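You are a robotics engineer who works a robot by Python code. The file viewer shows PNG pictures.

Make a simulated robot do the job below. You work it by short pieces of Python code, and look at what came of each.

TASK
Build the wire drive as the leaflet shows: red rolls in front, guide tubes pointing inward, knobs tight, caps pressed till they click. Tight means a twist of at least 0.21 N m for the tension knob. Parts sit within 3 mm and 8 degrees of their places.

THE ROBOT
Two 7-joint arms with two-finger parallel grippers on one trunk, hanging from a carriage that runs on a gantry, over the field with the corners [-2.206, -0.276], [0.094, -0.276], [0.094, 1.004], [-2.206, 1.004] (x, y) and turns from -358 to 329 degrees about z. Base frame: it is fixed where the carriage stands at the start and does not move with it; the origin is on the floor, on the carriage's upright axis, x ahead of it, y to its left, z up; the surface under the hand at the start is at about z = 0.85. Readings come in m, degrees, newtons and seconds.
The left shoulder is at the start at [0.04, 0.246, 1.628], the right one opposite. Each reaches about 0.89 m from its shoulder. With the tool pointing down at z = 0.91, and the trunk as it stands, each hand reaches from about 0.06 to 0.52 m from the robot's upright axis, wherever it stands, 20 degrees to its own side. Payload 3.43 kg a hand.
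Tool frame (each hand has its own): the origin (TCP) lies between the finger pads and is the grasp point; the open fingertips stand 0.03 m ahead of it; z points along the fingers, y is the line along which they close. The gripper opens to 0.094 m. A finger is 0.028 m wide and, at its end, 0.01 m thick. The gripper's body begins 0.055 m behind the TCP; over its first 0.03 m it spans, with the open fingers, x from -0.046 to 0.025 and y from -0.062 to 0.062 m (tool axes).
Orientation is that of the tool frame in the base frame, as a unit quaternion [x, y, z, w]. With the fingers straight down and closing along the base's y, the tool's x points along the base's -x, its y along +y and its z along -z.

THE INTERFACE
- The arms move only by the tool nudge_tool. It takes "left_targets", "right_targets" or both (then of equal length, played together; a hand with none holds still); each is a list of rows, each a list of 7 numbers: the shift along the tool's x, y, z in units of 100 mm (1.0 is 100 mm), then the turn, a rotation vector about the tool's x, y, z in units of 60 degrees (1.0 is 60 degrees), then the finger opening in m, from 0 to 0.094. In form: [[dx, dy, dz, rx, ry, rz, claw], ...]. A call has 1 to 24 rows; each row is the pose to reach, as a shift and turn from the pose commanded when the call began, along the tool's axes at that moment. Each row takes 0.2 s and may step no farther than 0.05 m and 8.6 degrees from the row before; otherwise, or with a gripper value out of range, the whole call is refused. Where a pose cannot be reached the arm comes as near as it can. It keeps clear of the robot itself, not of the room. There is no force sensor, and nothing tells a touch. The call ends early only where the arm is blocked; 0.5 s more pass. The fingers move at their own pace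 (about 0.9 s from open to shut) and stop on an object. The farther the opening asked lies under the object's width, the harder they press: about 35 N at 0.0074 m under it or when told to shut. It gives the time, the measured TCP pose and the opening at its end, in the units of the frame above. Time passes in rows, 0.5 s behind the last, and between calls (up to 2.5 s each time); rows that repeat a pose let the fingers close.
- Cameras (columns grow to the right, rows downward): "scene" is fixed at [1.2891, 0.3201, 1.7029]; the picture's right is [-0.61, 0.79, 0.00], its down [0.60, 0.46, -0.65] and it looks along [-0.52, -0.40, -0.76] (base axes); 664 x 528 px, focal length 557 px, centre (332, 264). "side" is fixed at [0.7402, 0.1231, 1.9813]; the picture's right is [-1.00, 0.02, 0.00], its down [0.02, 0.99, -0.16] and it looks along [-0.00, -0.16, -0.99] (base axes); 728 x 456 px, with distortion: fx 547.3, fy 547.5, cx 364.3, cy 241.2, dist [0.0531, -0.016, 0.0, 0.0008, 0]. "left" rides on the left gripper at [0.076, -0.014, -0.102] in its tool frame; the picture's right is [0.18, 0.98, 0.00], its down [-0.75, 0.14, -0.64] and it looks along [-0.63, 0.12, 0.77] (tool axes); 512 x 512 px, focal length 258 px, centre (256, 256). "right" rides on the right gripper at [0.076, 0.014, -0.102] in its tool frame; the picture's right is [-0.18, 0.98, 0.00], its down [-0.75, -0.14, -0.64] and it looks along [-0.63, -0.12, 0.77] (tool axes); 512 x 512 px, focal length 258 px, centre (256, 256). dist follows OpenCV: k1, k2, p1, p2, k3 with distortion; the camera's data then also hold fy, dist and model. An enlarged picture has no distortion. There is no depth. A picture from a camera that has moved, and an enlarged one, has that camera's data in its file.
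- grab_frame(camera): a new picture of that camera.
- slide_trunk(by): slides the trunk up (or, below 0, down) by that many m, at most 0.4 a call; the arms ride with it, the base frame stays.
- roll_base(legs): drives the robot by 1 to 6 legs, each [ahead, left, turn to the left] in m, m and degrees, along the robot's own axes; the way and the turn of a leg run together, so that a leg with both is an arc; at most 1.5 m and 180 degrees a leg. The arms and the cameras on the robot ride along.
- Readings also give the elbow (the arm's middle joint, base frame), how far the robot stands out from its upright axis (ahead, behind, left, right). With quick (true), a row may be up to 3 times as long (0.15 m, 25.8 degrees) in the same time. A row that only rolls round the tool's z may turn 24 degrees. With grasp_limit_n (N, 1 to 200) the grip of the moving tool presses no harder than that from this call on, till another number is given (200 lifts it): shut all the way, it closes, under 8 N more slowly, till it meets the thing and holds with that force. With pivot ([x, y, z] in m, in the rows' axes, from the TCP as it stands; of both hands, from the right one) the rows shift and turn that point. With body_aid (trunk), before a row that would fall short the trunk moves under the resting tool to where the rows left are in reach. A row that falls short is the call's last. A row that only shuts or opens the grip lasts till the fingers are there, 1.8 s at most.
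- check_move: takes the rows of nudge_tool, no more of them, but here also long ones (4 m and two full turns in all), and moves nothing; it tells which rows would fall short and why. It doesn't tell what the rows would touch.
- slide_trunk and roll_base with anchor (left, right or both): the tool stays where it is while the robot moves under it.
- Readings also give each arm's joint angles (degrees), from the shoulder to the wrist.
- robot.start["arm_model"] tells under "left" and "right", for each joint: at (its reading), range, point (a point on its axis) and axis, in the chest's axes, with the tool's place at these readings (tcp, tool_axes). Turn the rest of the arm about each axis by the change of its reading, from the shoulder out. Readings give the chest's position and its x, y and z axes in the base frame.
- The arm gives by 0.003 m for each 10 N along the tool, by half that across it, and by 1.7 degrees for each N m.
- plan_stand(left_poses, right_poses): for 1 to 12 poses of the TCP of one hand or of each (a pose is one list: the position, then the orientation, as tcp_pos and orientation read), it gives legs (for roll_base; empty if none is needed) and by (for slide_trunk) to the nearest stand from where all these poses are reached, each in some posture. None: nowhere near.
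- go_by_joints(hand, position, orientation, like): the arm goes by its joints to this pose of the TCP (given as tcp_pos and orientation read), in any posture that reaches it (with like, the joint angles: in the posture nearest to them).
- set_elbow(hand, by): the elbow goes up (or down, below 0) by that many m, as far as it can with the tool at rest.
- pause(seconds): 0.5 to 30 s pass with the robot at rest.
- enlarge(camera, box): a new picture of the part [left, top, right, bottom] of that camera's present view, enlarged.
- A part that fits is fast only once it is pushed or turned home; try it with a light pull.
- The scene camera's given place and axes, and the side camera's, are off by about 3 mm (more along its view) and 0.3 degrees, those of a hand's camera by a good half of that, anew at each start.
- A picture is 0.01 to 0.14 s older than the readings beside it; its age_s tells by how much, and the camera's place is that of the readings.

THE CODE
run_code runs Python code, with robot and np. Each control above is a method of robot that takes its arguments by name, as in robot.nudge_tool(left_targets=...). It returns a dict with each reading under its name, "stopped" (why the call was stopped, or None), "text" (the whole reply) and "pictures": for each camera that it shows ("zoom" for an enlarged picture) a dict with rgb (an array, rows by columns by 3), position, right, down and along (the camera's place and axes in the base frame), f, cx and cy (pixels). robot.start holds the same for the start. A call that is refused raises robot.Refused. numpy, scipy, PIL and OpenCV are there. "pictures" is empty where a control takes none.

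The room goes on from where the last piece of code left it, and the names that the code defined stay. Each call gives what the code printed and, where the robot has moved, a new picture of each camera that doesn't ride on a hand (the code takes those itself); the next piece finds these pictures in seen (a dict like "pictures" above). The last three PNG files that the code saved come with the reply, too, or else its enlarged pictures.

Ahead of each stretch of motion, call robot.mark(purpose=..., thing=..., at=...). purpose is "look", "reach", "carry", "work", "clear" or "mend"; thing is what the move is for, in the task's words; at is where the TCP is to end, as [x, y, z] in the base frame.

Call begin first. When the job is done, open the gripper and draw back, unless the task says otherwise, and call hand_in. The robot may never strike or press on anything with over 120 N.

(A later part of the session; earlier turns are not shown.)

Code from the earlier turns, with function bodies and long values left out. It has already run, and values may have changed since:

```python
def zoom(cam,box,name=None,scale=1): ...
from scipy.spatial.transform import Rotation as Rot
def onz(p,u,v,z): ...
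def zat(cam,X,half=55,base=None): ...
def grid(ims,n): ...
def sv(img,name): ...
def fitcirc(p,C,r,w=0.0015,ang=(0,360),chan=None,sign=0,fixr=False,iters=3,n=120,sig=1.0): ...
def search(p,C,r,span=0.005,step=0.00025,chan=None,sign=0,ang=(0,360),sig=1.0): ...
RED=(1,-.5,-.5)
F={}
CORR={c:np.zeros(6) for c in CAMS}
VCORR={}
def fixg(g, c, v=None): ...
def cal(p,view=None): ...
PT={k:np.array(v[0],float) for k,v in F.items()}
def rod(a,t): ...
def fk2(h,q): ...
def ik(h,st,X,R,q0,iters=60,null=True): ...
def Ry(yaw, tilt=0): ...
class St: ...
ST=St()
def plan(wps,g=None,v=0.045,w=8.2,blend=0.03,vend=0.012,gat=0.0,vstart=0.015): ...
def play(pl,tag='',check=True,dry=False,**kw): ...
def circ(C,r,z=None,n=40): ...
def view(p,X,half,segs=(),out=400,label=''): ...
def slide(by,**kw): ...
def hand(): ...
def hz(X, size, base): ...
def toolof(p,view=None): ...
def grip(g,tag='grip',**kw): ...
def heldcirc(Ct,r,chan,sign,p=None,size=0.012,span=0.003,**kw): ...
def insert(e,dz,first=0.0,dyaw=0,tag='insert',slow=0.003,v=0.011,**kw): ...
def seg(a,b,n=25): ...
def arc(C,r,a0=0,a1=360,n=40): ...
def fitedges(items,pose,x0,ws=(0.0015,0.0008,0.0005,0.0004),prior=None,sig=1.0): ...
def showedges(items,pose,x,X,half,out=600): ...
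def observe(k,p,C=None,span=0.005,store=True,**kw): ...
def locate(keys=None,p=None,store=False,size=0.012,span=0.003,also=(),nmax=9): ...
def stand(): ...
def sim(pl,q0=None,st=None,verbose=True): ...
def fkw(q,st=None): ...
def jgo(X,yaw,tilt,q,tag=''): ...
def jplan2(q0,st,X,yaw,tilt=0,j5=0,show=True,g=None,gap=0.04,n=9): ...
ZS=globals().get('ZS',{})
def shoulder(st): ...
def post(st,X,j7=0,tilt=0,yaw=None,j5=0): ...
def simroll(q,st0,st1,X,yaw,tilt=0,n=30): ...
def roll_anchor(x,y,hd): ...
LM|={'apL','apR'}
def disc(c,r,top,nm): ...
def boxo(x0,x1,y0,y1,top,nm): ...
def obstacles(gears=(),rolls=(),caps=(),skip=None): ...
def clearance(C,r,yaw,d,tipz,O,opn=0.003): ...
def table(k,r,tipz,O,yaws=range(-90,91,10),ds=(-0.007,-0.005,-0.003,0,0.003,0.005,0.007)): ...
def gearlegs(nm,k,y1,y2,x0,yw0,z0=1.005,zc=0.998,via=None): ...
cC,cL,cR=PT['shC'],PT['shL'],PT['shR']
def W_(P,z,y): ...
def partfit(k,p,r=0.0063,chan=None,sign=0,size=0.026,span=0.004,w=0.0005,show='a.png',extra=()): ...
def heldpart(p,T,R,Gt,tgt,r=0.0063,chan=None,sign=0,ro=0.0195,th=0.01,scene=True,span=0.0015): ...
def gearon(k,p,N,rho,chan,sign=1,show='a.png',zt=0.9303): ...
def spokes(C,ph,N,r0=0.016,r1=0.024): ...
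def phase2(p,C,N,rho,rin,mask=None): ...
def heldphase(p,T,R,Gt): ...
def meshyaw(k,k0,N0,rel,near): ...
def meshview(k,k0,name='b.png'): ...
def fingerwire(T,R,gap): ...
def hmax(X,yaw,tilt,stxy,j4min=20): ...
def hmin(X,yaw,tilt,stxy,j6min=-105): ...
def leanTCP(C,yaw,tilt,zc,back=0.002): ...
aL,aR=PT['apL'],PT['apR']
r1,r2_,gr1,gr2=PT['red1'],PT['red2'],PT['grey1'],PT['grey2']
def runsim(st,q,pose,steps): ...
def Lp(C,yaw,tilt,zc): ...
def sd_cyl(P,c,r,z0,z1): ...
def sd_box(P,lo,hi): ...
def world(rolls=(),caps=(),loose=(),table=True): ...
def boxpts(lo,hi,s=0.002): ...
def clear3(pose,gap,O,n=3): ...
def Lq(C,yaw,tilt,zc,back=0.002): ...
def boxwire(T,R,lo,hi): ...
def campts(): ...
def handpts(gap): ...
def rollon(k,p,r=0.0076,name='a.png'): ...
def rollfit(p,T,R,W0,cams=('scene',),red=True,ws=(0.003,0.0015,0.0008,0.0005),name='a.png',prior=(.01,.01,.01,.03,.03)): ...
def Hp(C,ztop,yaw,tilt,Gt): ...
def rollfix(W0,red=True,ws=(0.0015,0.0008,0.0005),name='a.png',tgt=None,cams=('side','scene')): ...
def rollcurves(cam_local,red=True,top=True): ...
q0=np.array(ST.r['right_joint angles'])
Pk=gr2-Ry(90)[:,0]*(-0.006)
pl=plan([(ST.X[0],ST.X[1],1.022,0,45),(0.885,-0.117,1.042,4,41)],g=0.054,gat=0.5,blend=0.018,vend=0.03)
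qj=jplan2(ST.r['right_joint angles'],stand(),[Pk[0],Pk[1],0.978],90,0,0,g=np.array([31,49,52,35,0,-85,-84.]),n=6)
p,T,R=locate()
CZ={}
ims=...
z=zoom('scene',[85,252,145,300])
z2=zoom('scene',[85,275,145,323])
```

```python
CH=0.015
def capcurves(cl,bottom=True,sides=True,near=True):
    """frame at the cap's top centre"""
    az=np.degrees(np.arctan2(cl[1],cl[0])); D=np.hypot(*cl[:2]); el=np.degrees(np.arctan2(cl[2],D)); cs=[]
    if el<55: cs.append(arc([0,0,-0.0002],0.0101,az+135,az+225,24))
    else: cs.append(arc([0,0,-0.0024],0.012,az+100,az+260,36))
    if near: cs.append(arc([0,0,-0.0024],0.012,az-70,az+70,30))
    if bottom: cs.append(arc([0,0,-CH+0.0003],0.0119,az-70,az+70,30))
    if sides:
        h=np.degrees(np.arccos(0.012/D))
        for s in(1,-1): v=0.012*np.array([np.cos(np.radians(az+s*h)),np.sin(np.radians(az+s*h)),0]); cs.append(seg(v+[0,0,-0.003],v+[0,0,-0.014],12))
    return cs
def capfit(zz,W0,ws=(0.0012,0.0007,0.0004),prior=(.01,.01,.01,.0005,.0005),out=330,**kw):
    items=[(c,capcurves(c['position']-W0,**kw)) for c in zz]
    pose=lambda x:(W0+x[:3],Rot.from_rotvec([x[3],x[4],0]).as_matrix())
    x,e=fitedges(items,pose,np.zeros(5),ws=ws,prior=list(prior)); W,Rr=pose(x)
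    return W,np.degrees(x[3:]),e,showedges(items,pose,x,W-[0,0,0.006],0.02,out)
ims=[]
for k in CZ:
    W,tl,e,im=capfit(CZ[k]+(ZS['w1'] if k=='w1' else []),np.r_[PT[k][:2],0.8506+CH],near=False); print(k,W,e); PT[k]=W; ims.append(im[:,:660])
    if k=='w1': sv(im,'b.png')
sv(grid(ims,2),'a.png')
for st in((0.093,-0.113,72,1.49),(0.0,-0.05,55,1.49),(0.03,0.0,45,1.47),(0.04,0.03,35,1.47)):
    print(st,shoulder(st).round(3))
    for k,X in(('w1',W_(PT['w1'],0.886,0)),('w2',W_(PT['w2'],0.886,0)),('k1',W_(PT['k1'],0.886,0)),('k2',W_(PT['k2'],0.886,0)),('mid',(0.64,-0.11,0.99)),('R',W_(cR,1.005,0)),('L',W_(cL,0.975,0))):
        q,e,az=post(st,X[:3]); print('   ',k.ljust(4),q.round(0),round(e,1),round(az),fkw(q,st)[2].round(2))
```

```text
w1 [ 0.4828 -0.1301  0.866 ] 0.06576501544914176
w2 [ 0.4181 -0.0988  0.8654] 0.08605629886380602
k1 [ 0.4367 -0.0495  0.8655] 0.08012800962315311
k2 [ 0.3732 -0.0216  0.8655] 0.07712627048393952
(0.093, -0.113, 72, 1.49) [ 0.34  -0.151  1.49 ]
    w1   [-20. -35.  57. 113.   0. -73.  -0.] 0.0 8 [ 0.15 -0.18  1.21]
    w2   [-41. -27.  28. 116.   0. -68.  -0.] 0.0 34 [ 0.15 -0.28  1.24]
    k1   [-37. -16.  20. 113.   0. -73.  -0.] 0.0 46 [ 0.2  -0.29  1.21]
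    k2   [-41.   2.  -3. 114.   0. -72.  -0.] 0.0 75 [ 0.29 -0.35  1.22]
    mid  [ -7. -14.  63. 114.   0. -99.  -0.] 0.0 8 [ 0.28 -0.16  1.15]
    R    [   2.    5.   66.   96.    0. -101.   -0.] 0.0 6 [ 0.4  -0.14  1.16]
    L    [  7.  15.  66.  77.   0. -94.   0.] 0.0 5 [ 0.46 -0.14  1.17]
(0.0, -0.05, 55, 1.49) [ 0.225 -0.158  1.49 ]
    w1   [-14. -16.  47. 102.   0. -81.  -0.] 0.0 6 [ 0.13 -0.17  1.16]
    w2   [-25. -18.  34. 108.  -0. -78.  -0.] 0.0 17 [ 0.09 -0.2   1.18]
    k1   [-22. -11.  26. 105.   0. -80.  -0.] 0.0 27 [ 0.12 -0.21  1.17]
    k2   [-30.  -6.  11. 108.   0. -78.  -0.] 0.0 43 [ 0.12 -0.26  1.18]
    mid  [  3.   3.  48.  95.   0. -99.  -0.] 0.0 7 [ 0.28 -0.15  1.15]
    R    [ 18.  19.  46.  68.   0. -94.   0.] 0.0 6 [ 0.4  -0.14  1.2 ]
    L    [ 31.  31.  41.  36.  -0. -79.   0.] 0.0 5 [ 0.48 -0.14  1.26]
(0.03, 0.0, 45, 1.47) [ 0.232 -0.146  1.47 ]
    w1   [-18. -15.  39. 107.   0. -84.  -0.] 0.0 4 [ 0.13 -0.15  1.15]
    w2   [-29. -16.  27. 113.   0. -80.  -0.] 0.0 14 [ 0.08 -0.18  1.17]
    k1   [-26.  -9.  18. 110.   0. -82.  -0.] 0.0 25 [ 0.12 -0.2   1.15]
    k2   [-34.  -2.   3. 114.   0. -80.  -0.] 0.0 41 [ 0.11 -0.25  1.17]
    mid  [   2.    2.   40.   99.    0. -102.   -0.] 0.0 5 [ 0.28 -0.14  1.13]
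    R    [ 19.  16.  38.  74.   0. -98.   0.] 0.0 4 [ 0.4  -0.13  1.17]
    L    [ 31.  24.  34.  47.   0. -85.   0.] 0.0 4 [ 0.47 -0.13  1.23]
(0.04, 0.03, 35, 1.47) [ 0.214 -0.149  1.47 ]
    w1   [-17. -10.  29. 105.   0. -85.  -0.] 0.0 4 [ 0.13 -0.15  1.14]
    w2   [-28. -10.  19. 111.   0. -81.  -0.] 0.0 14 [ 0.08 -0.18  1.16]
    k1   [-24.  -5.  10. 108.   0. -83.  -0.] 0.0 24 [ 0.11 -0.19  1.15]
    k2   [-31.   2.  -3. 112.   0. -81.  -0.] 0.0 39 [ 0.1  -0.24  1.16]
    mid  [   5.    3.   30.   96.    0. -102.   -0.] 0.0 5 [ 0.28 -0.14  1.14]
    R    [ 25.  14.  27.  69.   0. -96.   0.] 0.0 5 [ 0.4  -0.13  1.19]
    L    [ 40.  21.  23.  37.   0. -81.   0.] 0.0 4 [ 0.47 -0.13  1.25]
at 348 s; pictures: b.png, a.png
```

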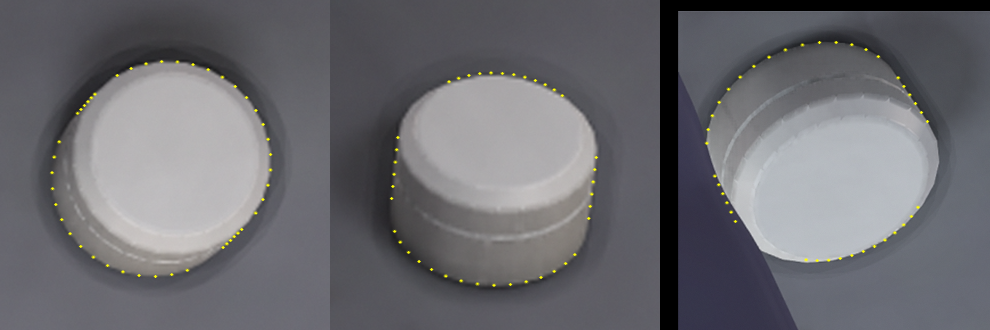

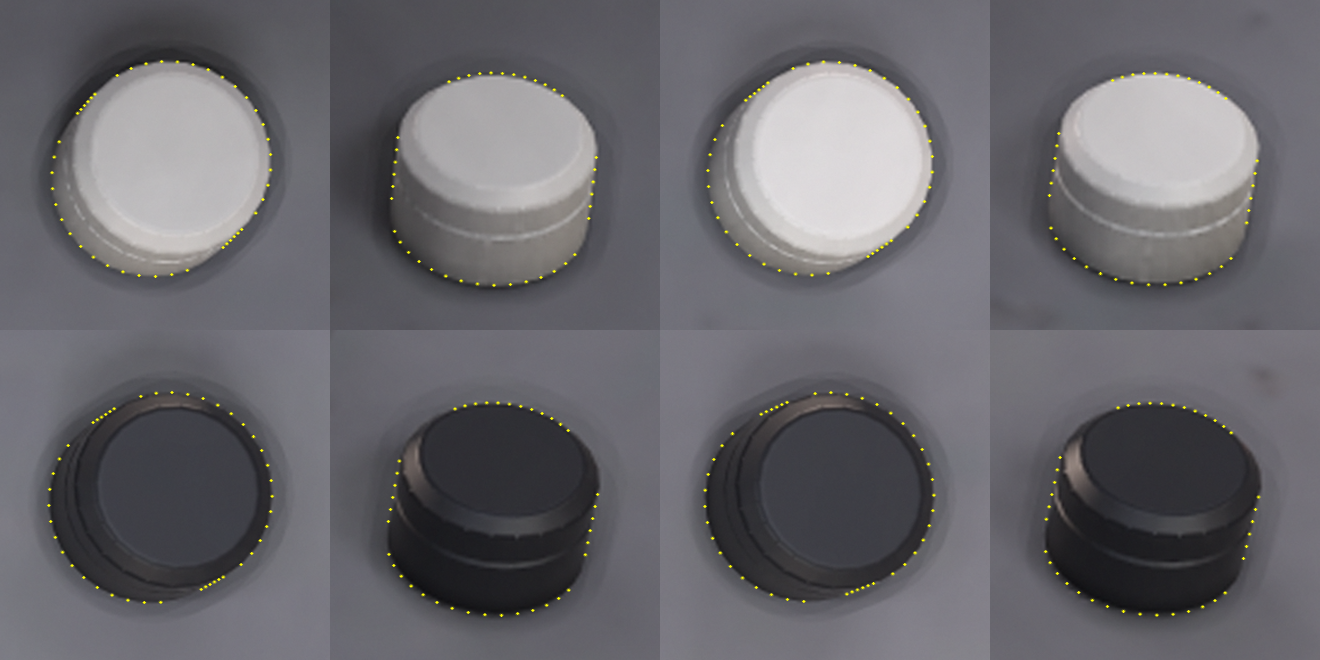

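```python
play(plan([(ST.X[0]+0.0005,ST.X[1]-0.0005,0.8845,90,0)]),'at grey2')
p,T,R=locate(keys=['grey2','grn2'])
Gt=R.T@(gr2-T); print(Gt*1000)
assert abs(Gt[1])<0.0025 and -0.008<Gt[0]<-0.004 and 0.018<Gt[2]<0.023
grip(0.034)
LM.discard('grey2')
p=hand(); o=heldcirc(Gt*[1,0,1],0.0063,None,0,p,span=0.002,w=0.0005); Gt=o[0]; print(Gt*1000,o[1])
y2=90; E=aL-Ry(y2)@np.r_[Gt[:2],0]
robot.mark(purpose='carry',thing='second grey roll',at=[float(E[0]),float(E[1]),0.966])
slide(0.147)
pl=plan([(0.88,-0.135,1.02,y2,0),W_(E,1.013,y2),W_(E,0.999,y2)],blend=[0.03,0.012])
o=sim(pl,verbose=False); print(len(pl),o[-1][0].round(0),min(a[2] for a in o),any(a[4] for a in o))
assert not any(a[4] for a in o) and min(a[2] for a in o)>5
play(pl,'over apL')
LM.discard('apL')
p,T,R=locate()
Gt2,Bm=heldpart(p,T,R,Gt,aL,ro=0.02,th=0.014)
print(clear3(np.r_[E[:2],0.9655,y2,0],0.046,world(['shL','shR','apR']),5))
```

```text
at grey2 t 349.1 tcp [ 0.9808 -0.0917  0.886 ] dev mm [1.7 0.9 1.5] deg [ 0.16  0.16 -0.32] gap 0.0537 q [28.4, 48.1, 53.7, 25.6, -1.8, -79.9, -82.8] el [ 0.63 -0.13  1.17] 
 locate [ 0.9788 -0.092   0.8862] dev [-0.26  0.59  1.67] [ 0.12  0.26 -0.33] noise [-0.3  0.3 -0.8] [-0.02 -0.01  0.07] ['grey2', 'grn2'] max res 0.03 dropped []
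[-5.8623  0.169  21.7352]
grip t 350.5 tcp [ 0.9789 -0.0926  0.8849] dev mm [-0.2  0.   0.4] deg [0.16 0.16 0.16] gap 0.0394 q [28.5, 48.3, 53.7, 25.3, -2.1, -79.6, -83.1] el [ 0.63 -0.13  1.17] 
[-6.4097 -0.068  21.7352] 0.0062776688180665625
slide t 352.9 tcp [ 0.9782 -0.0929  1.0313] dev mm [-0.9 -0.3 -0.2] deg [0.16 0.16 0.24] gap 0.0394 q [27.9, 47.7, 54.2, 26.8, -2.1, -80.4, -83.0] el [ 0.63 -0.13  1.31] 
chest [0.0939, -0.1129, 1.4895] [0.0928, -0.1128, 71.9] [-0.644, 0.137] [0.0683, 0.5286, 1.0607]
6 [  5.  15.  73.  82.  -5. -98. -87.] 15.6334642872404 False
over apL t 354.6 tcp [ 0.8259 -0.1515  1.001 ] dev mm [1.4 2.  2. ] deg [0.08 0.24 0.16] gap 0.0394 q [5.6, 15.2, 73.0, 81.6, -6.0, -97.9, -85.9] el [ 0.47 -0.15  1.17] 
 locate [ 0.825  -0.1523  1.0009] dev [0.51 1.28 1.94] [0.11 0.11 0.22] noise [-0.9  0.2 -1.4] [ 0.    0.   -0.01] ['knobL', 'pinL', 'apR', 'knobR', 'pinR'] max res 0.07 dropped [('shL', np.float64(1.16))]
 in tool [-6.46 -0.06 21.74] r 6.27 bottom [ 0.8249 -0.1457  0.9652] to target [ 0.4   1.4  12.88]
[(np.float64(5.3), 'finger', 'gearapL'), (np.float64(7.4), 'finger', 'guideC'), (np.float64(8.7), 'finger', 'guideL'), (np.float64(9.4), 'finger', 'gearapR'), (np.float64(9.4), 'finger', 'rollapR')]
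at 355 s; pictures: scene, side, a.png
```

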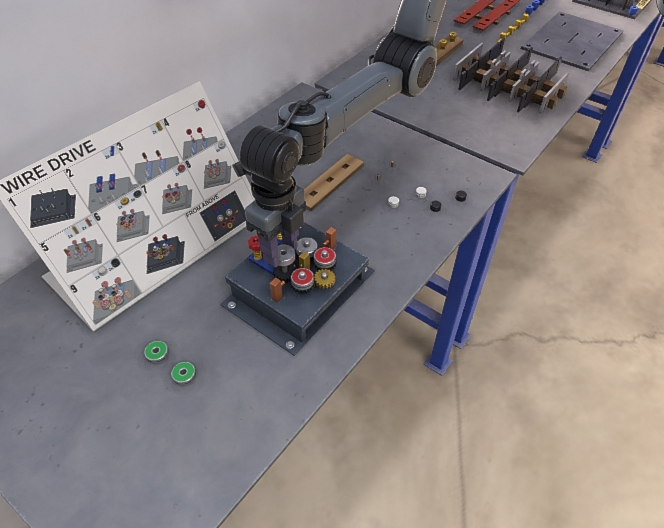

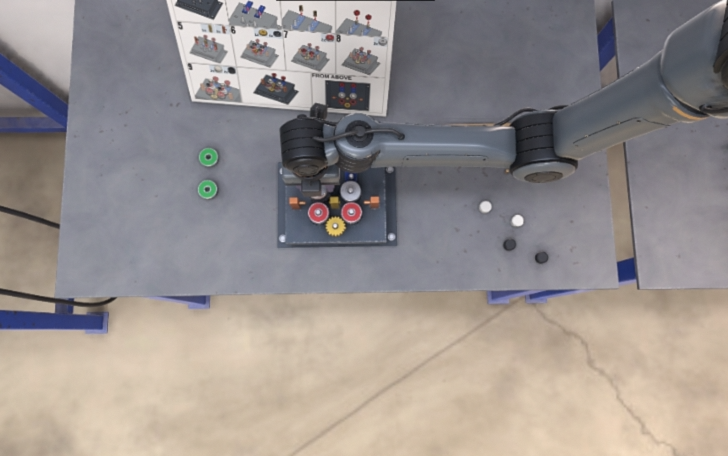

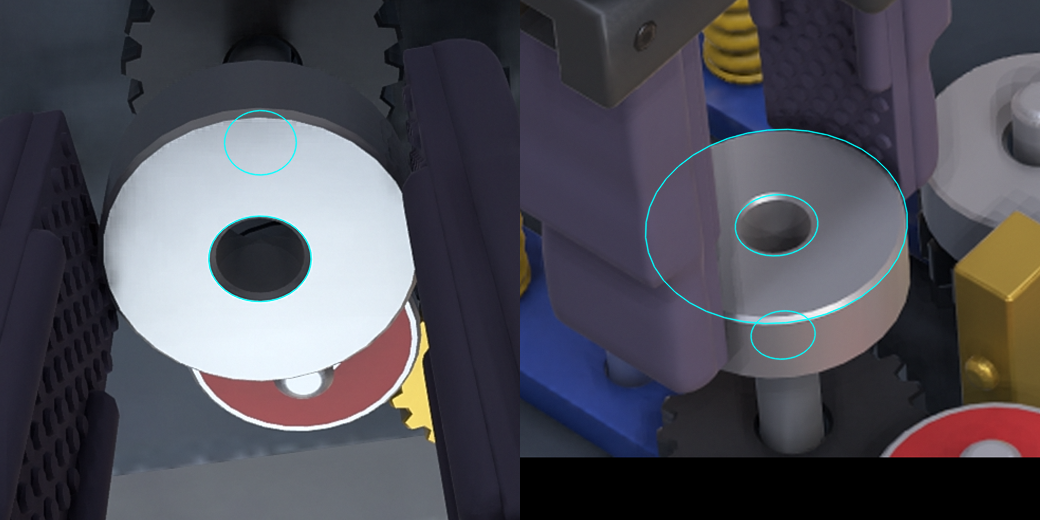

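```python
insert([-0.0003,-0.001],0.032,first=0.004,slow=0.004,v=0.008)
p,T,R=locate(); W=T+R@Gt; print((W-aL)*1000,W[2]-0.9443)
assert W[2]-0.9443<0.005
robot.mark(purpose='clear',thing='second grey roll',at=[float(ST.X[0]),float(ST.X[1]),1.005])
grip(0.046)
p,T,R=locate(); rollon('apL',p,0.0063)
def caplegs(c,k,x0,first=False,y=90):
    Cp=PT[c]; K=PT[k]
    return [('to '+c,([] if first else [W_(x0,1.003,y),((x0[0]+0.62)/2,(x0[1]+Cp[1])/2,1.003,y,0)])+[(Cp[0]+0.03,Cp[1]-0.005,0.955,y,0),W_(Cp,0.93,y),W_(Cp,0.885,y)]),
            ('put '+k,[W_(Cp,0.935,y),(0.66,(Cp[1]+2*K[1])/3,1.0,y,0),W_(K,1.008,y),W_(K,0.978,y)])]
q0=np.array(ST.r['right_joint angles']); st0=stand()
for stC in((0.07,0.03,35),(0.06,0.01,42),(0.075,0.06,30)):
    dh=stC[2]-st0[2]; Xe=np.array([0.53,-0.14,0.985]); Xs=rod([0,0,1],np.radians(-dh))@(Xe-[stC[0],stC[1],0])+[st0[0],st0[1],0]; print(stC,Xs.round(3))
    _,q1,pz=runsim(st0,q0,list(ST.X)+[90,0],[('back',[W_(ST.X,1.005,90),(0.69,-0.09,1.003,90-dh*.5,0),tuple(Xs)+(90-dh,0)])])
    runsim(stC+(st0[3],),q1,list(Xe)+[90,0],caplegs('w1','apL',0,True)+caplegs('w2','apR',aL)+caplegs('k1','shL',aR)+caplegs('k2','shR',cL))
```

```text
insert t 356.2 tcp [ 0.8251 -0.1537  0.9682] dev mm [0.9 0.8 1.2] deg [0.24 0.08 0.16] gap 0.0394 q [5.0, 15.0, 73.0, 76.9, -6.2, -92.7, -85.7] el [ 0.46 -0.15  1.17] 
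 locate [ 0.8241 -0.1537  0.9686] dev [-0.1   0.82  1.57] [0.16 0.01 0.24] noise [ 0.8 -1.4 -0.9] [-0.01 -0.02 -0.01] ['pinL', 'knobL', 'apR', 'pinR', 'knobR'] max res 0.08 dropped []
[-0.4345 -0.1242 -5.4812] 0.0025487955564120757
grip t 357.0 tcp [ 0.8238 -0.1543  0.9671] dev mm [-0.4  0.2  0.1] deg [0.24 0.08 0.16] gap 0.0462 q [5.0, 14.9, 73.1, 76.9, -6.2, -92.6, -85.7] el [ 0.46 -0.15  1.17] 
 locate [ 0.8229 -0.1549  0.9673] dev [-1.23 -0.34  0.33] [ 0.18 -0.01  0.18] noise [-0.5 -0.4 -0.2] [-0.01 -0.01  0.01] ['pinL', 'knobL', 'apR', 'pinR', 'knobR'] max res 0.07 dropped []
(0.07, 0.03, 35) [0.563 0.027 0.985]
back      10 [-12. -14.  40. 115. -19. -98. -77.] margin j2 8 err 0.0 el [ 0.27 -0.18  1.16] el min y,z -0.18 1.15 
to w1     5 [-22.  -9.  30. 104. -18. -80. -69.] margin j2 9 err 0.0 el [ 0.14 -0.17  1.17] el min y,z -0.17 1.16 
put apL   11 [ 30.  22.  30.  48. -15. -84. -76.] margin j2 9 err 0.0 el [ 0.47 -0.16  1.24] el min y,z -0.16 1.15 
to w2     13 [-33.  -6.  16. 110. -18. -76. -54.] margin j2 8 err 0.0 el [ 0.1  -0.22  1.19] el min y,z -0.22 1.15 
put apR   11 [ 19.  13.  36.  69. -21. -92. -72.] margin j2 9 err 0.0 el [ 0.4  -0.15  1.19] el min y,z -0.21 1.15 
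to k1     11 [-28.   0.   8. 106. -19. -78. -43.] margin j2 13 err 0.0 el [ 0.14 -0.23  1.17] el min y,z -0.23 1.15 
put shL   12 [ 32.  21.  25.  46. -20. -83. -67.] margin j2 13 err 0.0 el [ 0.48 -0.15  1.24] el min y,z -0.22 1.15 
to k2     14 [-32.  11.  -8. 110. -20. -76. -23.] margin j2 14 err 0.0 el [ 0.15 -0.28  1.19] el min y,z -0.28 1.15 
put shR   12 [ 20.  13.  32.  67. -29. -91. -61.] margin j2 12 err 0.0 el [ 0.41 -0.14  1.19] el min y,z -0.28 1.15 ZONE
(0.06, 0.01, 42) [ 0.575 -0.009  0.985]
back      9 [-12. -16.  46. 117. -17. -98. -79.] margin j2 6 err 0.0 el [ 0.26 -0.17  1.16] el min y,z -0.17 1.15 
to w1     5 [-22. -13.  36. 105. -16. -79. -71.] margin j2 6 err 0.0 el [ 0.14 -0.17  1.17] el min y,z -0.17 1.16 
put apL   11 [ 25.  23.  38.  52. -14. -86. -78.] margin j2 6 err 0.0 el [ 0.47 -0.16  1.23] el min y,z -0.16 1.15 
to w2     13 [-34. -10.  21. 111. -16. -75. -56.] margin j2 5 err 0.0 el [ 0.1  -0.22  1.2 ] el min y,z -0.22 1.15 
put apR   11 [ 15.  14.  44.  72. -19. -93. -74.] margin j2 6 err 0.0 el [ 0.4  -0.15  1.18] el min y,z -0.21 1.15 
to k1     11 [-29.  -3.  13. 108. -17. -78. -44.] margin j2 11 err 0.0 el [ 0.14 -0.23  1.18] el min y,z -0.23 1.15 
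put shL   12 [ 27.  22.  33.  51. -19. -85. -69.] margin j2 11 err 0.0 el [ 0.47 -0.14  1.23] el min y,z -0.22 1.15 
to k2     14 [-34.   8.  -3. 111. -17. -75. -24.] margin j2 11 err 0.0 el [ 0.16 -0.29  1.19] el min y,z -0.29 1.15 
put shR   12 [ 17.  13.  40.  71. -27. -92. -63.] margin j2 11 err 0.0 el [ 0.41 -0.14  1.19] el min y,z -0.28 1.15 ZONE
(0.075, 0.06, 30) [0.565 0.042 0.985]
back      10 [-11. -12.  38. 114. -21. -98. -79.] margin j2 9 err 0.0 el [ 0.28 -0.17  1.16] el min y,z -0.17 1.15 
to w1     5 [-21.  -8.  29. 103. -19. -80. -71.] margin j2 10 err 0.0 el [ 0.14 -0.15  1.16] el min y,z -0.15 1.16 
put apL   11 [ 35.  21.  25.  42. -15. -82. -77.] margin j2 11 err 0.0 el [ 0.47 -0.15  1.25] el min y,z -0.15 1.15 
to w2     13 [-32.  -5.  17. 109. -21. -76. -57.] margin j2 9 err 0.0 el [ 0.09 -0.19  1.19] el min y,z -0.19 1.15 
put apR   11 [ 21.  14.  32.  65. -22. -91. -73.] margin j2 10 err 0.0 el [ 0.4  -0.15  1.2 ] el min y,z -0.18 1.15 
to k1     11 [-27.   0.   8. 106. -21. -79. -46.] margin j2 13 err 0.0 el [ 0.13 -0.2   1.17] el min y,z -0.2 1.15 
put shL   12 [ 36.  20.  20.  41. -20. -81. -69.] margin j2 14 err 0.0 el [ 0.48 -0.14  1.25] el min y,z -0.19 1.15 
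to k2     14 [-32.  11.  -7. 110. -23. -75. -26.] margin j2 13 err 0.0 el [ 0.13 -0.26  1.19] el min y,z -0.26 1.15 ZONE
put shR   12 [ 23.  13.  29.  64. -30. -90. -61.] margin j2 13 err 0.0 el [ 0.41 -0.14  1.2 ] el min y,z -0.25 1.15 ZONE
at 357 s; pictures: scene, side, a.png
```

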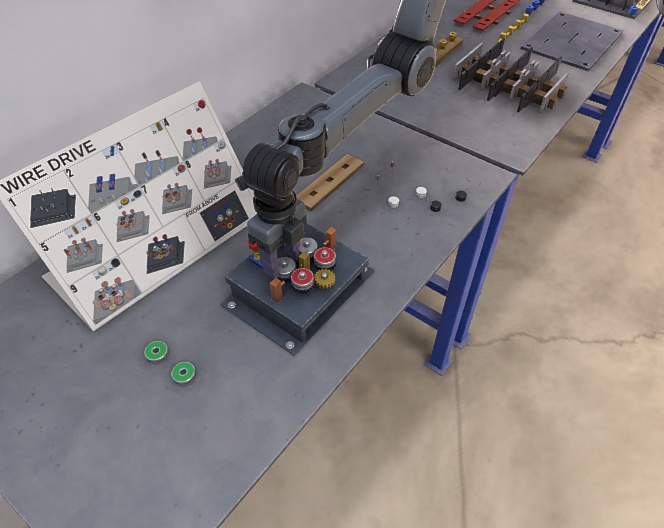

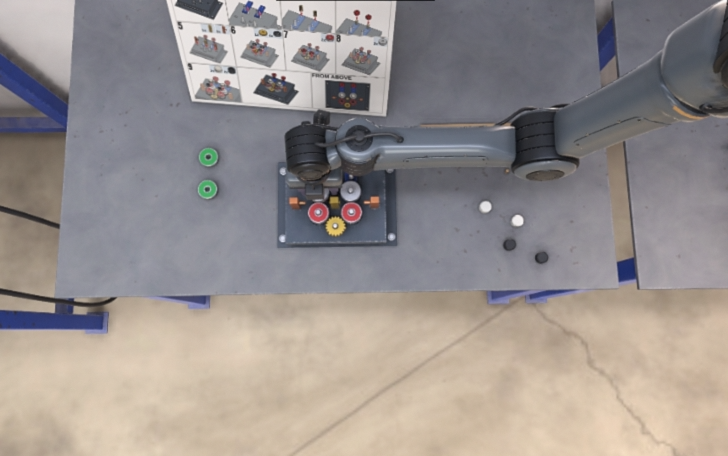

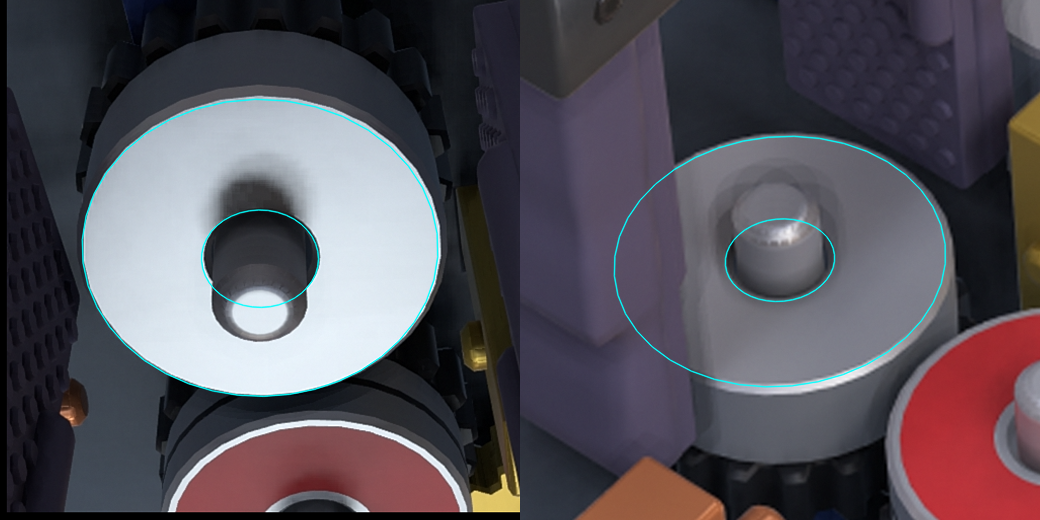

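```python
def caplegs(c,k,x0,first=False,y1=90,y2=90,y0=90):
    Cp=PT[c]; K=PT[k]
    return [('to '+c,([] if first else [W_(x0,1.003,y0)])+[(0.66,(2*x0[1]+Cp[1])/3,1.0,(y0+y1)/2,0),(Cp[0]+0.02,Cp[1]-0.003,0.95,y1,0),W_(Cp,0.92,y1),W_(Cp,0.885,y1)]),
            ('put '+k,[W_(Cp,0.935,y1),(0.66,(Cp[1]+2*K[1])/3,1.0,(y1+y2)/2,0),W_(K,1.008,y2),W_(K,0.978,y2)])]
for stC in((0.07,0.03,35),(0.06,0.02,40)):
    Xs=np.r_[ST.X[:2],1.006]
    _,q1,pz=runsim(st0,q0,list(ST.X)+[90,0],[('lift',[W_(ST.X,1.006,90)])])
    q1=simroll(q1,st0,stC+(st0[3],),Xs,90)
    runsim(stC+(st0[3],),q1,list(Xs)+[90,0],caplegs('w1','apL',aL,True)+caplegs('w2','apR',aL,y1=100)+caplegs('k1','shL',aR,y1=110)+caplegs('k2','shR',cL,y1=120))
```

```text
lift      2 [  5.  15.  73.  83.  -6. -99. -86.] margin j6 16 err 0.0 el [ 0.46 -0.15  1.17] el min y,z -0.15 1.17 
roll     [ 29.  20.  31.  54. -10. -90. -82.] 0.0 [ 0.46 -0.16  1.23]
to w1     11 [-22. -10.  29. 104. -12. -80. -74.] margin j2 10 err 0.0 el [ 0.14 -0.17  1.17] el min y,z -0.17 1.15 
put apL   11 [ 30.  21.  30.  48. -10. -84. -80.] margin j2 10 err 0.0 el [ 0.47 -0.16  1.23] el min y,z -0.16 1.15 
to w2     13 [-33.  -6.  16. 110. -17. -76. -66.] margin j2 9 err 0.0 el [ 0.1  -0.22  1.19] el min y,z -0.22 1.15 
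put apR   11 [ 18.  13.  35.  69. -16. -92. -77.] margin j2 9 err 0.0 el [ 0.4  -0.15  1.19] el min y,z -0.21 1.15 
to k1     11 [-27.   1.   8. 106. -22. -78. -60.] margin j2 12 err 0.0 el [ 0.14 -0.23  1.17] el min y,z -0.23 1.15 
put shL   12 [ 32.  20.  25.  47. -16. -83. -71.] margin j2 13 err 0.0 el [ 0.47 -0.14  1.24] el min y,z -0.22 1.15 
to k2     14 [-31.  13.  -8. 109. -28. -75. -44.] margin j2 12 err 0.0 el [ 0.17 -0.29  1.19] el min y,z -0.29 1.15 
put shR   12 [ 20.  12.  32.  68. -26. -91. -64.] margin j2 11 err 0.0 el [ 0.41 -0.14  1.19] el min y,z -0.28 1.15 
lift      2 [  5.  15.  73.  83.  -6. -99. -86.] margin j6 16 err 0.0 el [ 0.46 -0.15  1.17] el min y,z -0.15 1.17 
roll     [ 26.  22.  37.  56. -10. -90. -83.] 0.0 [ 0.46 -0.15  1.23]
to w1     11 [-21. -13.  35. 105. -12. -80. -75.] margin j2 7 err 0.0 el [ 0.14 -0.16  1.17] el min y,z -0.16 1.15 
put apL   11 [ 27.  23.  35.  50. -10. -85. -81.] margin j2 8 err 0.0 el [ 0.47 -0.15  1.23] el min y,z -0.15 1.15 
to w2     13 [-33. -10.  21. 110. -16. -75. -67.] margin j2 5 err 0.0 el [ 0.1  -0.21  1.19] el min y,z -0.21 1.15 
put apR   11 [ 16.  14.  41.  71. -16. -92. -78.] margin j2 6 err 0.0 el [ 0.4  -0.15  1.19] el min y,z -0.2 1.15 
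to k1     11 [-29.  -2.  13. 107. -22. -78. -61.] margin j2 10 err 0.0 el [ 0.14 -0.23  1.18] el min y,z -0.23 1.15 
put shL   12 [ 29.  22.  31.  49. -16. -84. -72.] margin j2 11 err 0.0 el [ 0.47 -0.14  1.23] el min y,z -0.22 1.15 
to k2     14 [-33.  11.  -4. 110. -27. -75. -44.] margin j2 9 err 0.0 el [ 0.17 -0.29  1.19] el min y,z -0.29 1.15 
put shR   12 [ 18.  14.  38.  69. -26. -92. -64.] margin j2 9 err 0.0 el [ 0.41 -0.14  1.19] el min y,z -0.28 1.15
at 357 s; pictures: none, as the robot has not moved
```

```python
play(plan([W_(ST.X,1.008,90)],vend=0.03),'lift')
y1=90; d=-0.0035; Cp=PT['w1']; Pk=Cp-Ry(y1)[:,0]*d
robot.mark(purpose='reach',thing='white cap',at=[float(Pk[0]),float(Pk[1]),0.8845])
r=roll_anchor(0.07,0.03,35)
LM.add('apL')
p,T,R=locate()
for k in('apL','shL','apR','shR'):
    try:
        o,im=observe(k,hz(PT[k],0.012,p),C=PT[k],span=0.002,store=False); zc=fixg(o['g'],CORR['right'],VCORR[p['view']]); print(k,((onz(zc,*o['uv'],PT[k][2])-PT[k])*1000).round(2),o['e'])
    except Exception as ex: print(k,ex)
sv(p['rgb'],'b.png')
```

```text
lift t 357.9 tcp [ 0.8223 -0.1554  1.0088] dev mm [-1.9 -0.9  0.8] deg [0.24 0.08 0.16] gap 0.0462 q [5.5, 14.6, 73.8, 83.5, -6.9, -99.2, -85.8] el [ 0.46 -0.15  1.17] 
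roll t 363.6 tcp [ 0.8232 -0.1457  1.0077] dev mm [-1.   8.8 -0.3] deg [-0.24  0.08  0.49] gap 0.0462 q [28.9, 20.2, 31.8, 55.4, -12.4, -90.2, -79.6] el [ 0.47 -0.15  1.23] 
[0.0701, 0.0334, 35.9] [0.0696, 0.0303, 1.4894] [0.4276, 0.5621, 1.061] [0.1286, 0.3589, 1.2179]
 locate [ 0.8231 -0.1461  1.0092] dev [-1.11  8.46  1.2 ] [-0.17  0.09  0.57] noise [-0.8  0.1 -1.3] [-0.01 -0.02  0.02] ['apL', 'knobL', 'apR', 'pinL', 'knobR', 'pinR'] max res 0.07 dropped [('shL', np.float64(1.44))]
apL [ 0.   -0.02  0.  ] 0.015480443134139633
shL [-0.81 -0.04  0.  ] 0.15708297117830033
apR [-0.03 -0.02  0.  ] 0.016949409304379062
shR [-1.35 -0.46  0.  ] 0.1752768310171503
at 364 s; pictures: scene, side, b.png
```

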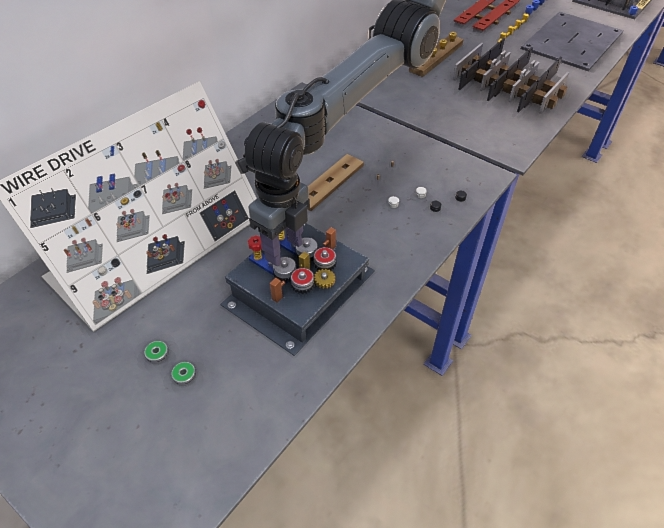

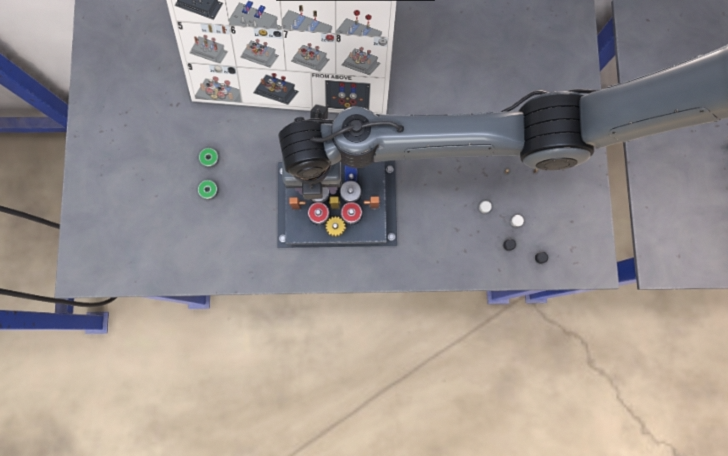

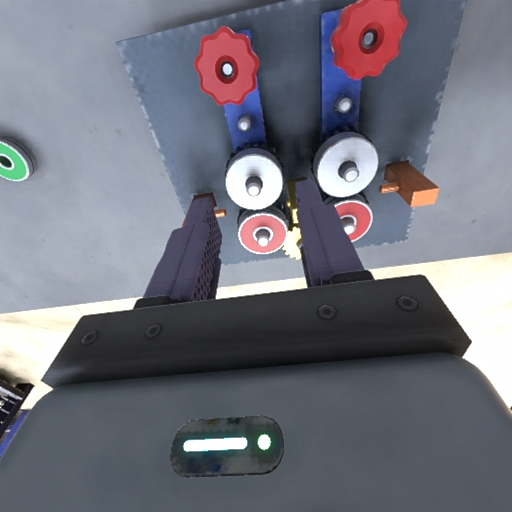

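```python
LM-={'shL','shR'}
for k,c_ in(('rL',cL),('rR',cR)):
    W,Rr=rollfix(np.r_[c_[:2],0.9443],tgt=c_,name='c.png',cams=('scene',)) if False else (None,None)
    C=np.r_[c_[:2],0.9443]; zs=cal(zat('scene',C,half=20)); c=search(zs,C,0.01817,0.001,chan=RED,sign=-1); c,r_,e,Q=fitcirc(zs,c,0.01817,w=0.0005,chan=RED,sign=-1,fixr=True); print(k,(c-C)*1000,e)
    PT[k]=c; F[k]=[c.copy(),0.01817,RED,-1]; LM.add(k)
ST.X=ST.X+[-0.0006,0.0087,0.0006]; ST.yaw+=0.4; ST.R=Ry(ST.yaw,0)
pl=plan([(0.66,-0.14,1.002,90,0),(Pk[0]+0.02,Pk[1],0.955,y1,0),W_(Pk,0.93,y1),W_(Pk,0.912,y1)],g=0.040,blend=[0.04,0.02,0.01])
o=sim(pl,verbose=False); print(len(pl),o[-1][0].round(0),min(a[2] for a in o),any(a[4] for a in o))
assert not any(a[4] for a in o) and min(a[2] for a in o)>5
play(pl,'over w1')
def capsee(p,W0,name='a.png',scene=True,**kw):
    """cap seen by the hand camera alone; gives it in the tool frame"""
    T,R=toolof(p,p.get('view')); z=cal(hz(W0-[0,0,0.005],0.02,p),p.get('view'))
    W,tl,e,im=capfit([z],W0,ws=(0.003,0.0015,0.0008,0.0005,0.0004),out=520,near=False,**kw); Ct=R.T@(W-T)
    if scene: im=np.hstack([im,view(cal(zat('scene',W0,half=22)),W0-[0,0,0.005],0.03,[circ(W0,0.0101)],520)])
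    sv(im,name); print(' cap',W,'e',round(e,3),'in tool',(Ct*1000).round(2)); return W,Ct
p=hand(); W,Ct=capsee(p,Cp)
```

```text
rL [-0.0356  0.0051  0.    ] 0.08828159004943895
rR [-0.1055  0.3735  0.    ] 0.08453568139841876
10 [-22. -13.  34. 110. -17. -84. -73.] 8.26457780056277 False
over w1 t 368.8 tcp [ 0.4823 -0.1364  0.9136] dev mm [-0.5 -2.8  1.6] deg [-0.24  0.08  0.  ] gap 0.0402 q [-2.9, 65.8, -43.4, 106.8, -50.8, -35.8, 48.6] el [ 0.43 -0.38  1.33] 
 cap [ 0.4837 -0.1302  0.8656] e 0.027 in tool [-6.27 -0.06 48.58]
at 369 s; pictures: scene, side, a.png
```

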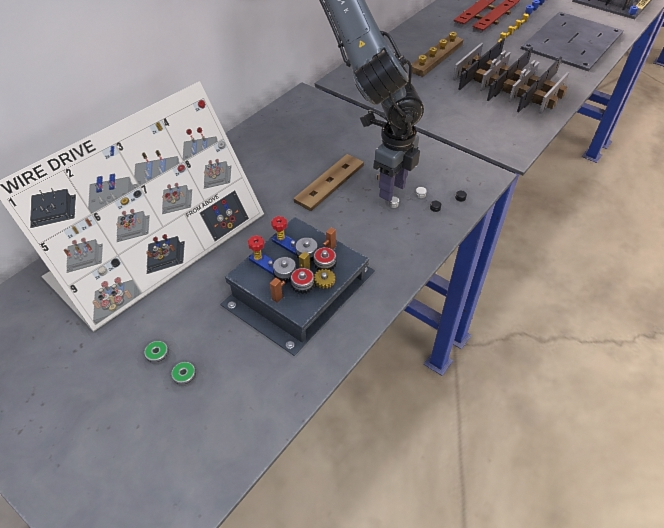

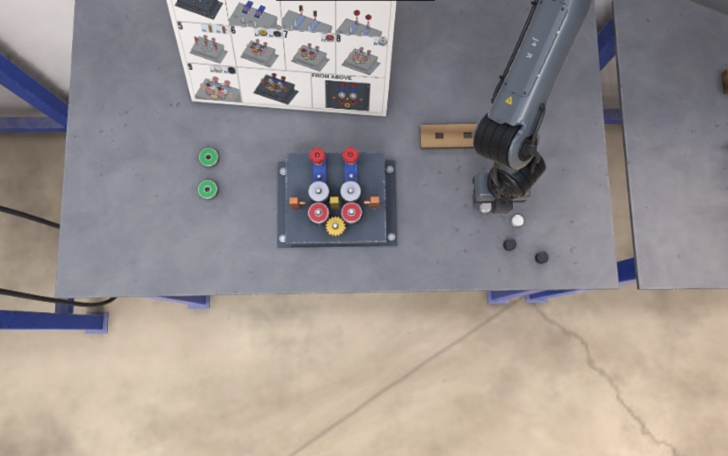

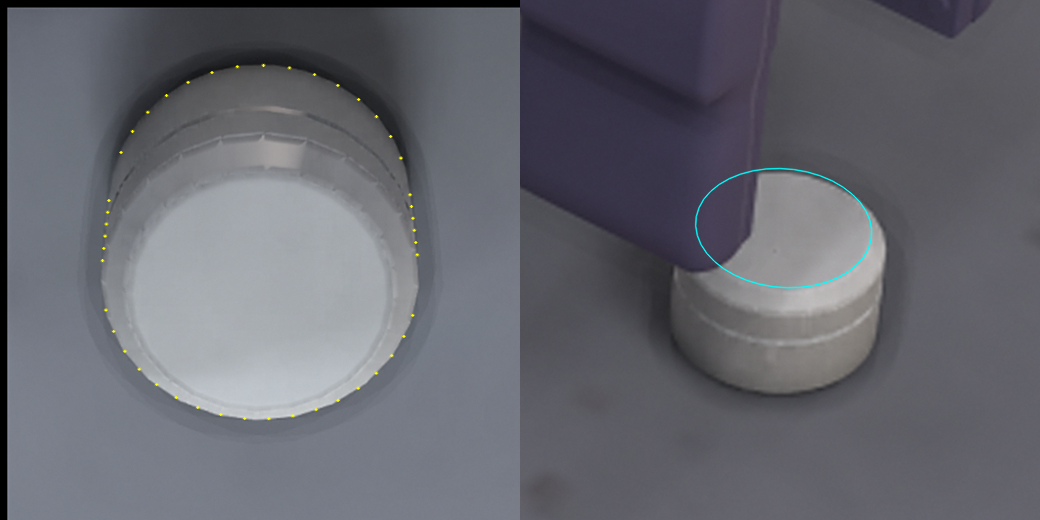

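```python
q0=np.array(ST.r['right_joint angles'])
for ys in((90,100,110,120),(90,90,90,90),(90,70,70,70)):
    print(ys)
    runsim(stand(),q0,list(ST.X)+[90,0],[('down',[W_(Pk,0.885,90)])]+caplegs('w1','apL',aL,True)[1:]+caplegs('w2','apR',aL,y1=ys[1])+caplegs('k1','shL',aR,y1=ys[2])+caplegs('k2','shR',cL,y1=ys[3]))
```

```text
(90, 100, 110, 120)
down      2 [ -3.  63. -45. 102. -46. -36.  44.] margin j5 36 err 0.0 el [ 0.43 -0.37  1.32] el min y,z -0.38 1.32 
put apL   11 [ 58.  37. -41.   5. -64. -27. -14.] margin j4 3 err 0.0 el [ 0.56 -0.15  1.36] el min y,z -0.38 1.33 
to w2     13 [  94.  133.  147.   88.  -80.   37. -111.] margin j1 0 err 1.3776 el [ 0.19 -0.48  1.45] el min y,z -0.48 1.27 
put apR   11 [ 80.  12. 128.  63.  53.   6. 136.] margin j2 0 err 0.1707 el [ 0.56 -0.03  1.41] el min y,z -0.03 1.39 
to k1     11 [ 74. -23. 147. 107.  27. -29. 124.] margin j2 0 err 0.036 el [0.42 0.13 1.38] el min y,z -0.01 1.38 
put shL   12 [ 77.  22. 144.  37.  46.  27. 139.] margin j2 0 err 0.0386 el [ 0.57 -0.09  1.4 ] el min y,z -0.09 1.4 
to k2     14 [ 75. -23. 147. 114.  18. -34. 123.] margin j2 0 err 0.1651 el [0.42 0.13 1.38] el min y,z -0.06 1.38 
put shR   12 [ 85.  11. 139.  65.  43.  13. 131.] margin j2 0 err 0.1682 el [ 0.56 -0.02  1.44] el min y,z -0.02 1.41 
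(90, 90, 90, 90)
down      2 [ -3.  63. -45. 102. -46. -36.  44.] margin j5 36 err 0.0 el [ 0.43 -0.37  1.32] el min y,z -0.38 1.32 
put apL   11 [ 58.  37. -41.   5. -64. -27. -14.] margin j4 3 err 0.0 el [ 0.56 -0.15  1.36] el min y,z -0.38 1.33 
to w2     13 [  70.  -23. -147.   83.   84.  115.   10.] margin j1 0 err 1.3751 el [0.38 0.14 1.36] el min y,z -0.33 1.31 
put apR   11 [  36.   27. -147.    2.   84.   89. -162.] margin j2 0 err 0.6477 el [ 0.46 -0.16  1.22] el min y,z -0.16 1.22 
to k1     11 [  71.  -23. -147.   72.   84.  115.   -1.] margin j2 0 err 0.5733 el [0.39 0.14 1.36] el min y,z -0.15 1.23 
put shL   12 [  72.   31. -147.   19.    8.   76. -172.] margin j2 0 err 0.6389 el [ 0.56 -0.11  1.37] el min y,z -0.14 1.24 
to k2     14 [  66.  -23. -147.   61.   84.  115.   -9.] margin j2 0 err 0.5369 el [0.38 0.13 1.34] el min y,z -0.13 1.24 
put shR   12 [  39.   23. -147.    2.   84.   92. -161.] margin j2 0 err 0.6364 el [ 0.46 -0.13  1.23] el min y,z -0.13 1.23 
(90, 70, 70, 70)
down      2 [ -3.  63. -45. 102. -46. -36.  44.] margin j5 36 err 0.0 el [ 0.43 -0.37  1.32] el min y,z -0.38 1.32 
put apL   11 [ 58.  37. -41.   5. -64. -27. -14.] margin j4 3 err 0.0 el [ 0.56 -0.15  1.36] el min y,z -0.38 1.33 
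to w2     13 [  70.  -23. -147.   83.   84.  115.   30.] margin j1 0 err 1.3715 el [0.38 0.14 1.36] el min y,z -0.31 1.31 
put apR   11 [  36.   27. -147.    2.   84.   89. -162.] margin j2 0 err 0.6478 el [ 0.46 -0.16  1.22] el min y,z -0.16 1.22 
to k1     11 [  71.  -23. -147.   72.   84.  115.   19.] margin j2 0 err 0.5733 el [0.39 0.14 1.36] el min y,z -0.15 1.23 
put shL   12 [  72.   31. -147.   18.    4.   76. -172.] margin j2 0 err 0.6386 el [ 0.56 -0.11  1.37] el min y,z -0.14 1.24 
to k2     14 [  66.  -23. -147.   61.   84.  115.   11.] margin j2 0 err 0.5361 el [0.38 0.13 1.34] el min y,z -0.13 1.24 
put shR   12 [  39.   23. -147.    2.   84.   92. -161.] margin j2 0 err 0.6365 el [ 0.46 -0.13  1.23] el min y,z -0.13 1.23
at 369 s; pictures: none, as the robot has not moved
```

```python
def nullmove(q,st,X,Rw,dz):
    """self-motion until the elbow has moved by dz"""
    q=np.array(q,float); z0=fkw(q,st)[2][2]; out=[q.copy()]
    for i in range(400):
        T_,Rt,P_,A_=fk2('right',q); J=np.r_[np.cross(A_,T_-P_).T,0.2*A_.T]; n=np.linalg.svd(J)[2][-1]
        if (fkw(q+n*0.5,st)[2][2]-fkw(q,st)[2][2])*np.sign(dz)<0: n=-n
        q,e,m,el=ik('right',st,X,Rw,q+n*1.5,iters=5,null=False); out.append(q.copy())
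        if abs(el[2]-z0)>=abs(dz): break
    return q
def runsim2(st,q,pose,steps):
    j2=[];Z=False;M=[];E=[];ey=[]; sv_=(ST.X.copy(),ST.yaw,ST.tilt)
    for nm,w in steps:
        ST.X=np.array(pose[:3]);ST.yaw=pose[3];ST.tilt=pose[4]; pl=plan(w); o=sim(pl,q,st,verbose=False); q=o[-1][0]; pose=list(pl[-1][0]); Q=np.array([a[0] for a in o])
        print('   ',nm.ljust(8),q.round(0),'min j2',Q[:,1].min().round(0),'min j4',Q[:,3].min().round(0),'max|j5|',abs(Q[:,4]).max().round(0),'min j6',Q[:,5].min().round(0),'err',round(max(a[1] for a in o),4),'el y',round(min(a[3][1] for a in o),2),'ZONE' if any(a[4] for a in o) else '')
    ST.X,ST.yaw,ST.tilt=sv_; return q
for dz in(-0.10,-0.125,-0.14):
    q1=nullmove(q0,stand(),ST.X,ST.R,dz); print(dz,q1.round(0),fkw(q1)[2].round(3))
    runsim2(stand(),q1,list(ST.X)+[90,0],[('down',[W_(Pk,0.885,90)])]+caplegs('w1','apL',aL,True)[1:]+caplegs('w2','apR',aL,y1=100)+caplegs('k1','shL',aR,y1=110)+caplegs('k2','shR',cL,y1=120))
```

```text
-0.1 [-25.  36.   4. 104. -70. -54.  25.] [ 0.293 -0.357  1.23 ]
    down     [-25.  35.   1. 100. -62. -53.  18.] min j2 35.0 min j4 100.0 max|j5| 66.0 min j6 -53.0 err 0.0 el y -0.35 
    put apL  [ 52.  40. -28.  14. -65. -37. -14.] min j2 35.0 min j4 14.0 max|j5| 84.0 min j6 -54.0 err 0.0014 el y -0.35 
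    to w2    [-18.  51. -29. 108. -50. -50.  29.] min j2 45.0 min j4 29.0 max|j5| 82.0 min j6 -50.0 err 0.0 el y -0.38 
    put apR  [ 30.  50. -25.  52. -76. -34.  13.] min j2 50.0 min j4 52.0 max|j5| 83.0 min j6 -50.0 err 0.0 el y -0.38 
    to k1    [ -8.  45. -33. 103. -58. -52.  24.] min j2 45.0 min j4 59.0 max|j5| 83.0 min j6 -53.0 err 0.0 el y -0.34 
    put shL  [ 56.  36. -34.  11. -64. -36. -12.] min j2 36.0 min j4 11.0 max|j5| 84.0 min j6 -53.0 err 0.0012 el y -0.34 
    to k2    [  1.  46. -52. 107. -54. -56.  26.] min j2 42.0 min j4 28.0 max|j5| 81.0 min j6 -56.0 err 0.0 el y -0.33 
    put shR  [ 36.  48. -35.  52. -76. -31.  19.] min j2 47.0 min j4 52.0 max|j5| 82.0 min j6 -57.0 err 0.0 el y -0.33 
-0.125 [-25.  27.  12. 103. -75. -60.  18.] [ 0.259 -0.328  1.205]
    down     [-25.  27.   9.  99. -65. -59.  10.] min j2 26.0 min j4 99.0 max|j5| 69.0 min j6 -59.0 err 0.0 el y -0.33 
    put apL  [ 52.  40. -28.  14. -65. -37. -14.] min j2 26.0 min j4 14.0 max|j5| 84.0 min j6 -60.0 err 0.0018 el y -0.35 
    to w2    [-18.  51. -29. 108. -50. -50.  29.] min j2 45.0 min j4 29.0 max|j5| 82.0 min j6 -50.0 err 0.0 el y -0.38 
    put apR  [ 30.  50. -25.  52. -76. -34.  13.] min j2 50.0 min j4 52.0 max|j5| 83.0 min j6 -50.0 err 0.0 el y -0.38 
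    to k1    [ -8.  45. -33. 103. -58. -52.  24.] min j2 45.0 min j4 59.0 max|j5| 83.0 min j6 -53.0 err 0.0 el y -0.34 
    put shL  [ 56.  36. -34.  11. -64. -36. -12.] min j2 36.0 min j4 11.0 max|j5| 84.0 min j6 -53.0 err 0.0012 el y -0.34 
    to k2    [  1.  46. -52. 107. -54. -56.  26.] min j2 42.0 min j4 28.0 max|j5| 81.0 min j6 -56.0 err 0.0 el y -0.33 
    put shR  [ 36.  48. -35.  52. -76. -31.  19.] min j2 47.0 min j4 52.0 max|j5| 82.0 min j6 -57.0 err 0.0 el y -0.33 
-0.14 [-24.  20.  18. 103. -78. -64.  13.] [ 0.237 -0.302  1.19 ]
    down     [-25.  21.  15.  99. -65. -63.   3.] min j2 20.0 min j4 99.0 max|j5| 71.0 min j6 -64.0 err 0.0 el y -0.31 
    put apL  [ 52.  40. -28.  14. -65. -37. -14.] min j2 19.0 min j4 14.0 max|j5| 84.0 min j6 -65.0 err 0.0045 el y -0.35 
    to w2    [-18.  51. -29. 108. -50. -50.  29.] min j2 45.0 min j4 29.0 max|j5| 82.0 min j6 -50.0 err 0.0 el y -0.38 
    put apR  [ 30.  50. -25.  52. -76. -34.  13.] min j2 50.0 min j4 52.0 max|j5| 83.0 min j6 -50.0 err 0.0 el y -0.38 
    to k1    [ -8.  45. -33. 103. -58. -52.  24.] min j2 45.0 min j4 59.0 max|j5| 83.0 min j6 -53.0 err 0.0 el y -0.34 
    put shL  [ 56.  36. -34.  11. -64. -36. -12.] min j2 36.0 min j4 11.0 max|j5| 84.0 min j6 -53.0 err 0.0012 el y -0.34 
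    to k2    [  1.  46. -52. 107. -54. -56.  26.] min j2 42.0 min j4 28.0 max|j5| 81.0 min j6 -56.0 err 0.0 el y -0.33 
    put shR  [ 36.  48. -35.  52. -76. -31.  19.] min j2 47.0 min j4 52.0 max|j5| 82.0 min j6 -57.0 err 0.0 el y -0.33
at 369 s; pictures: none, as the robot has not moved
```

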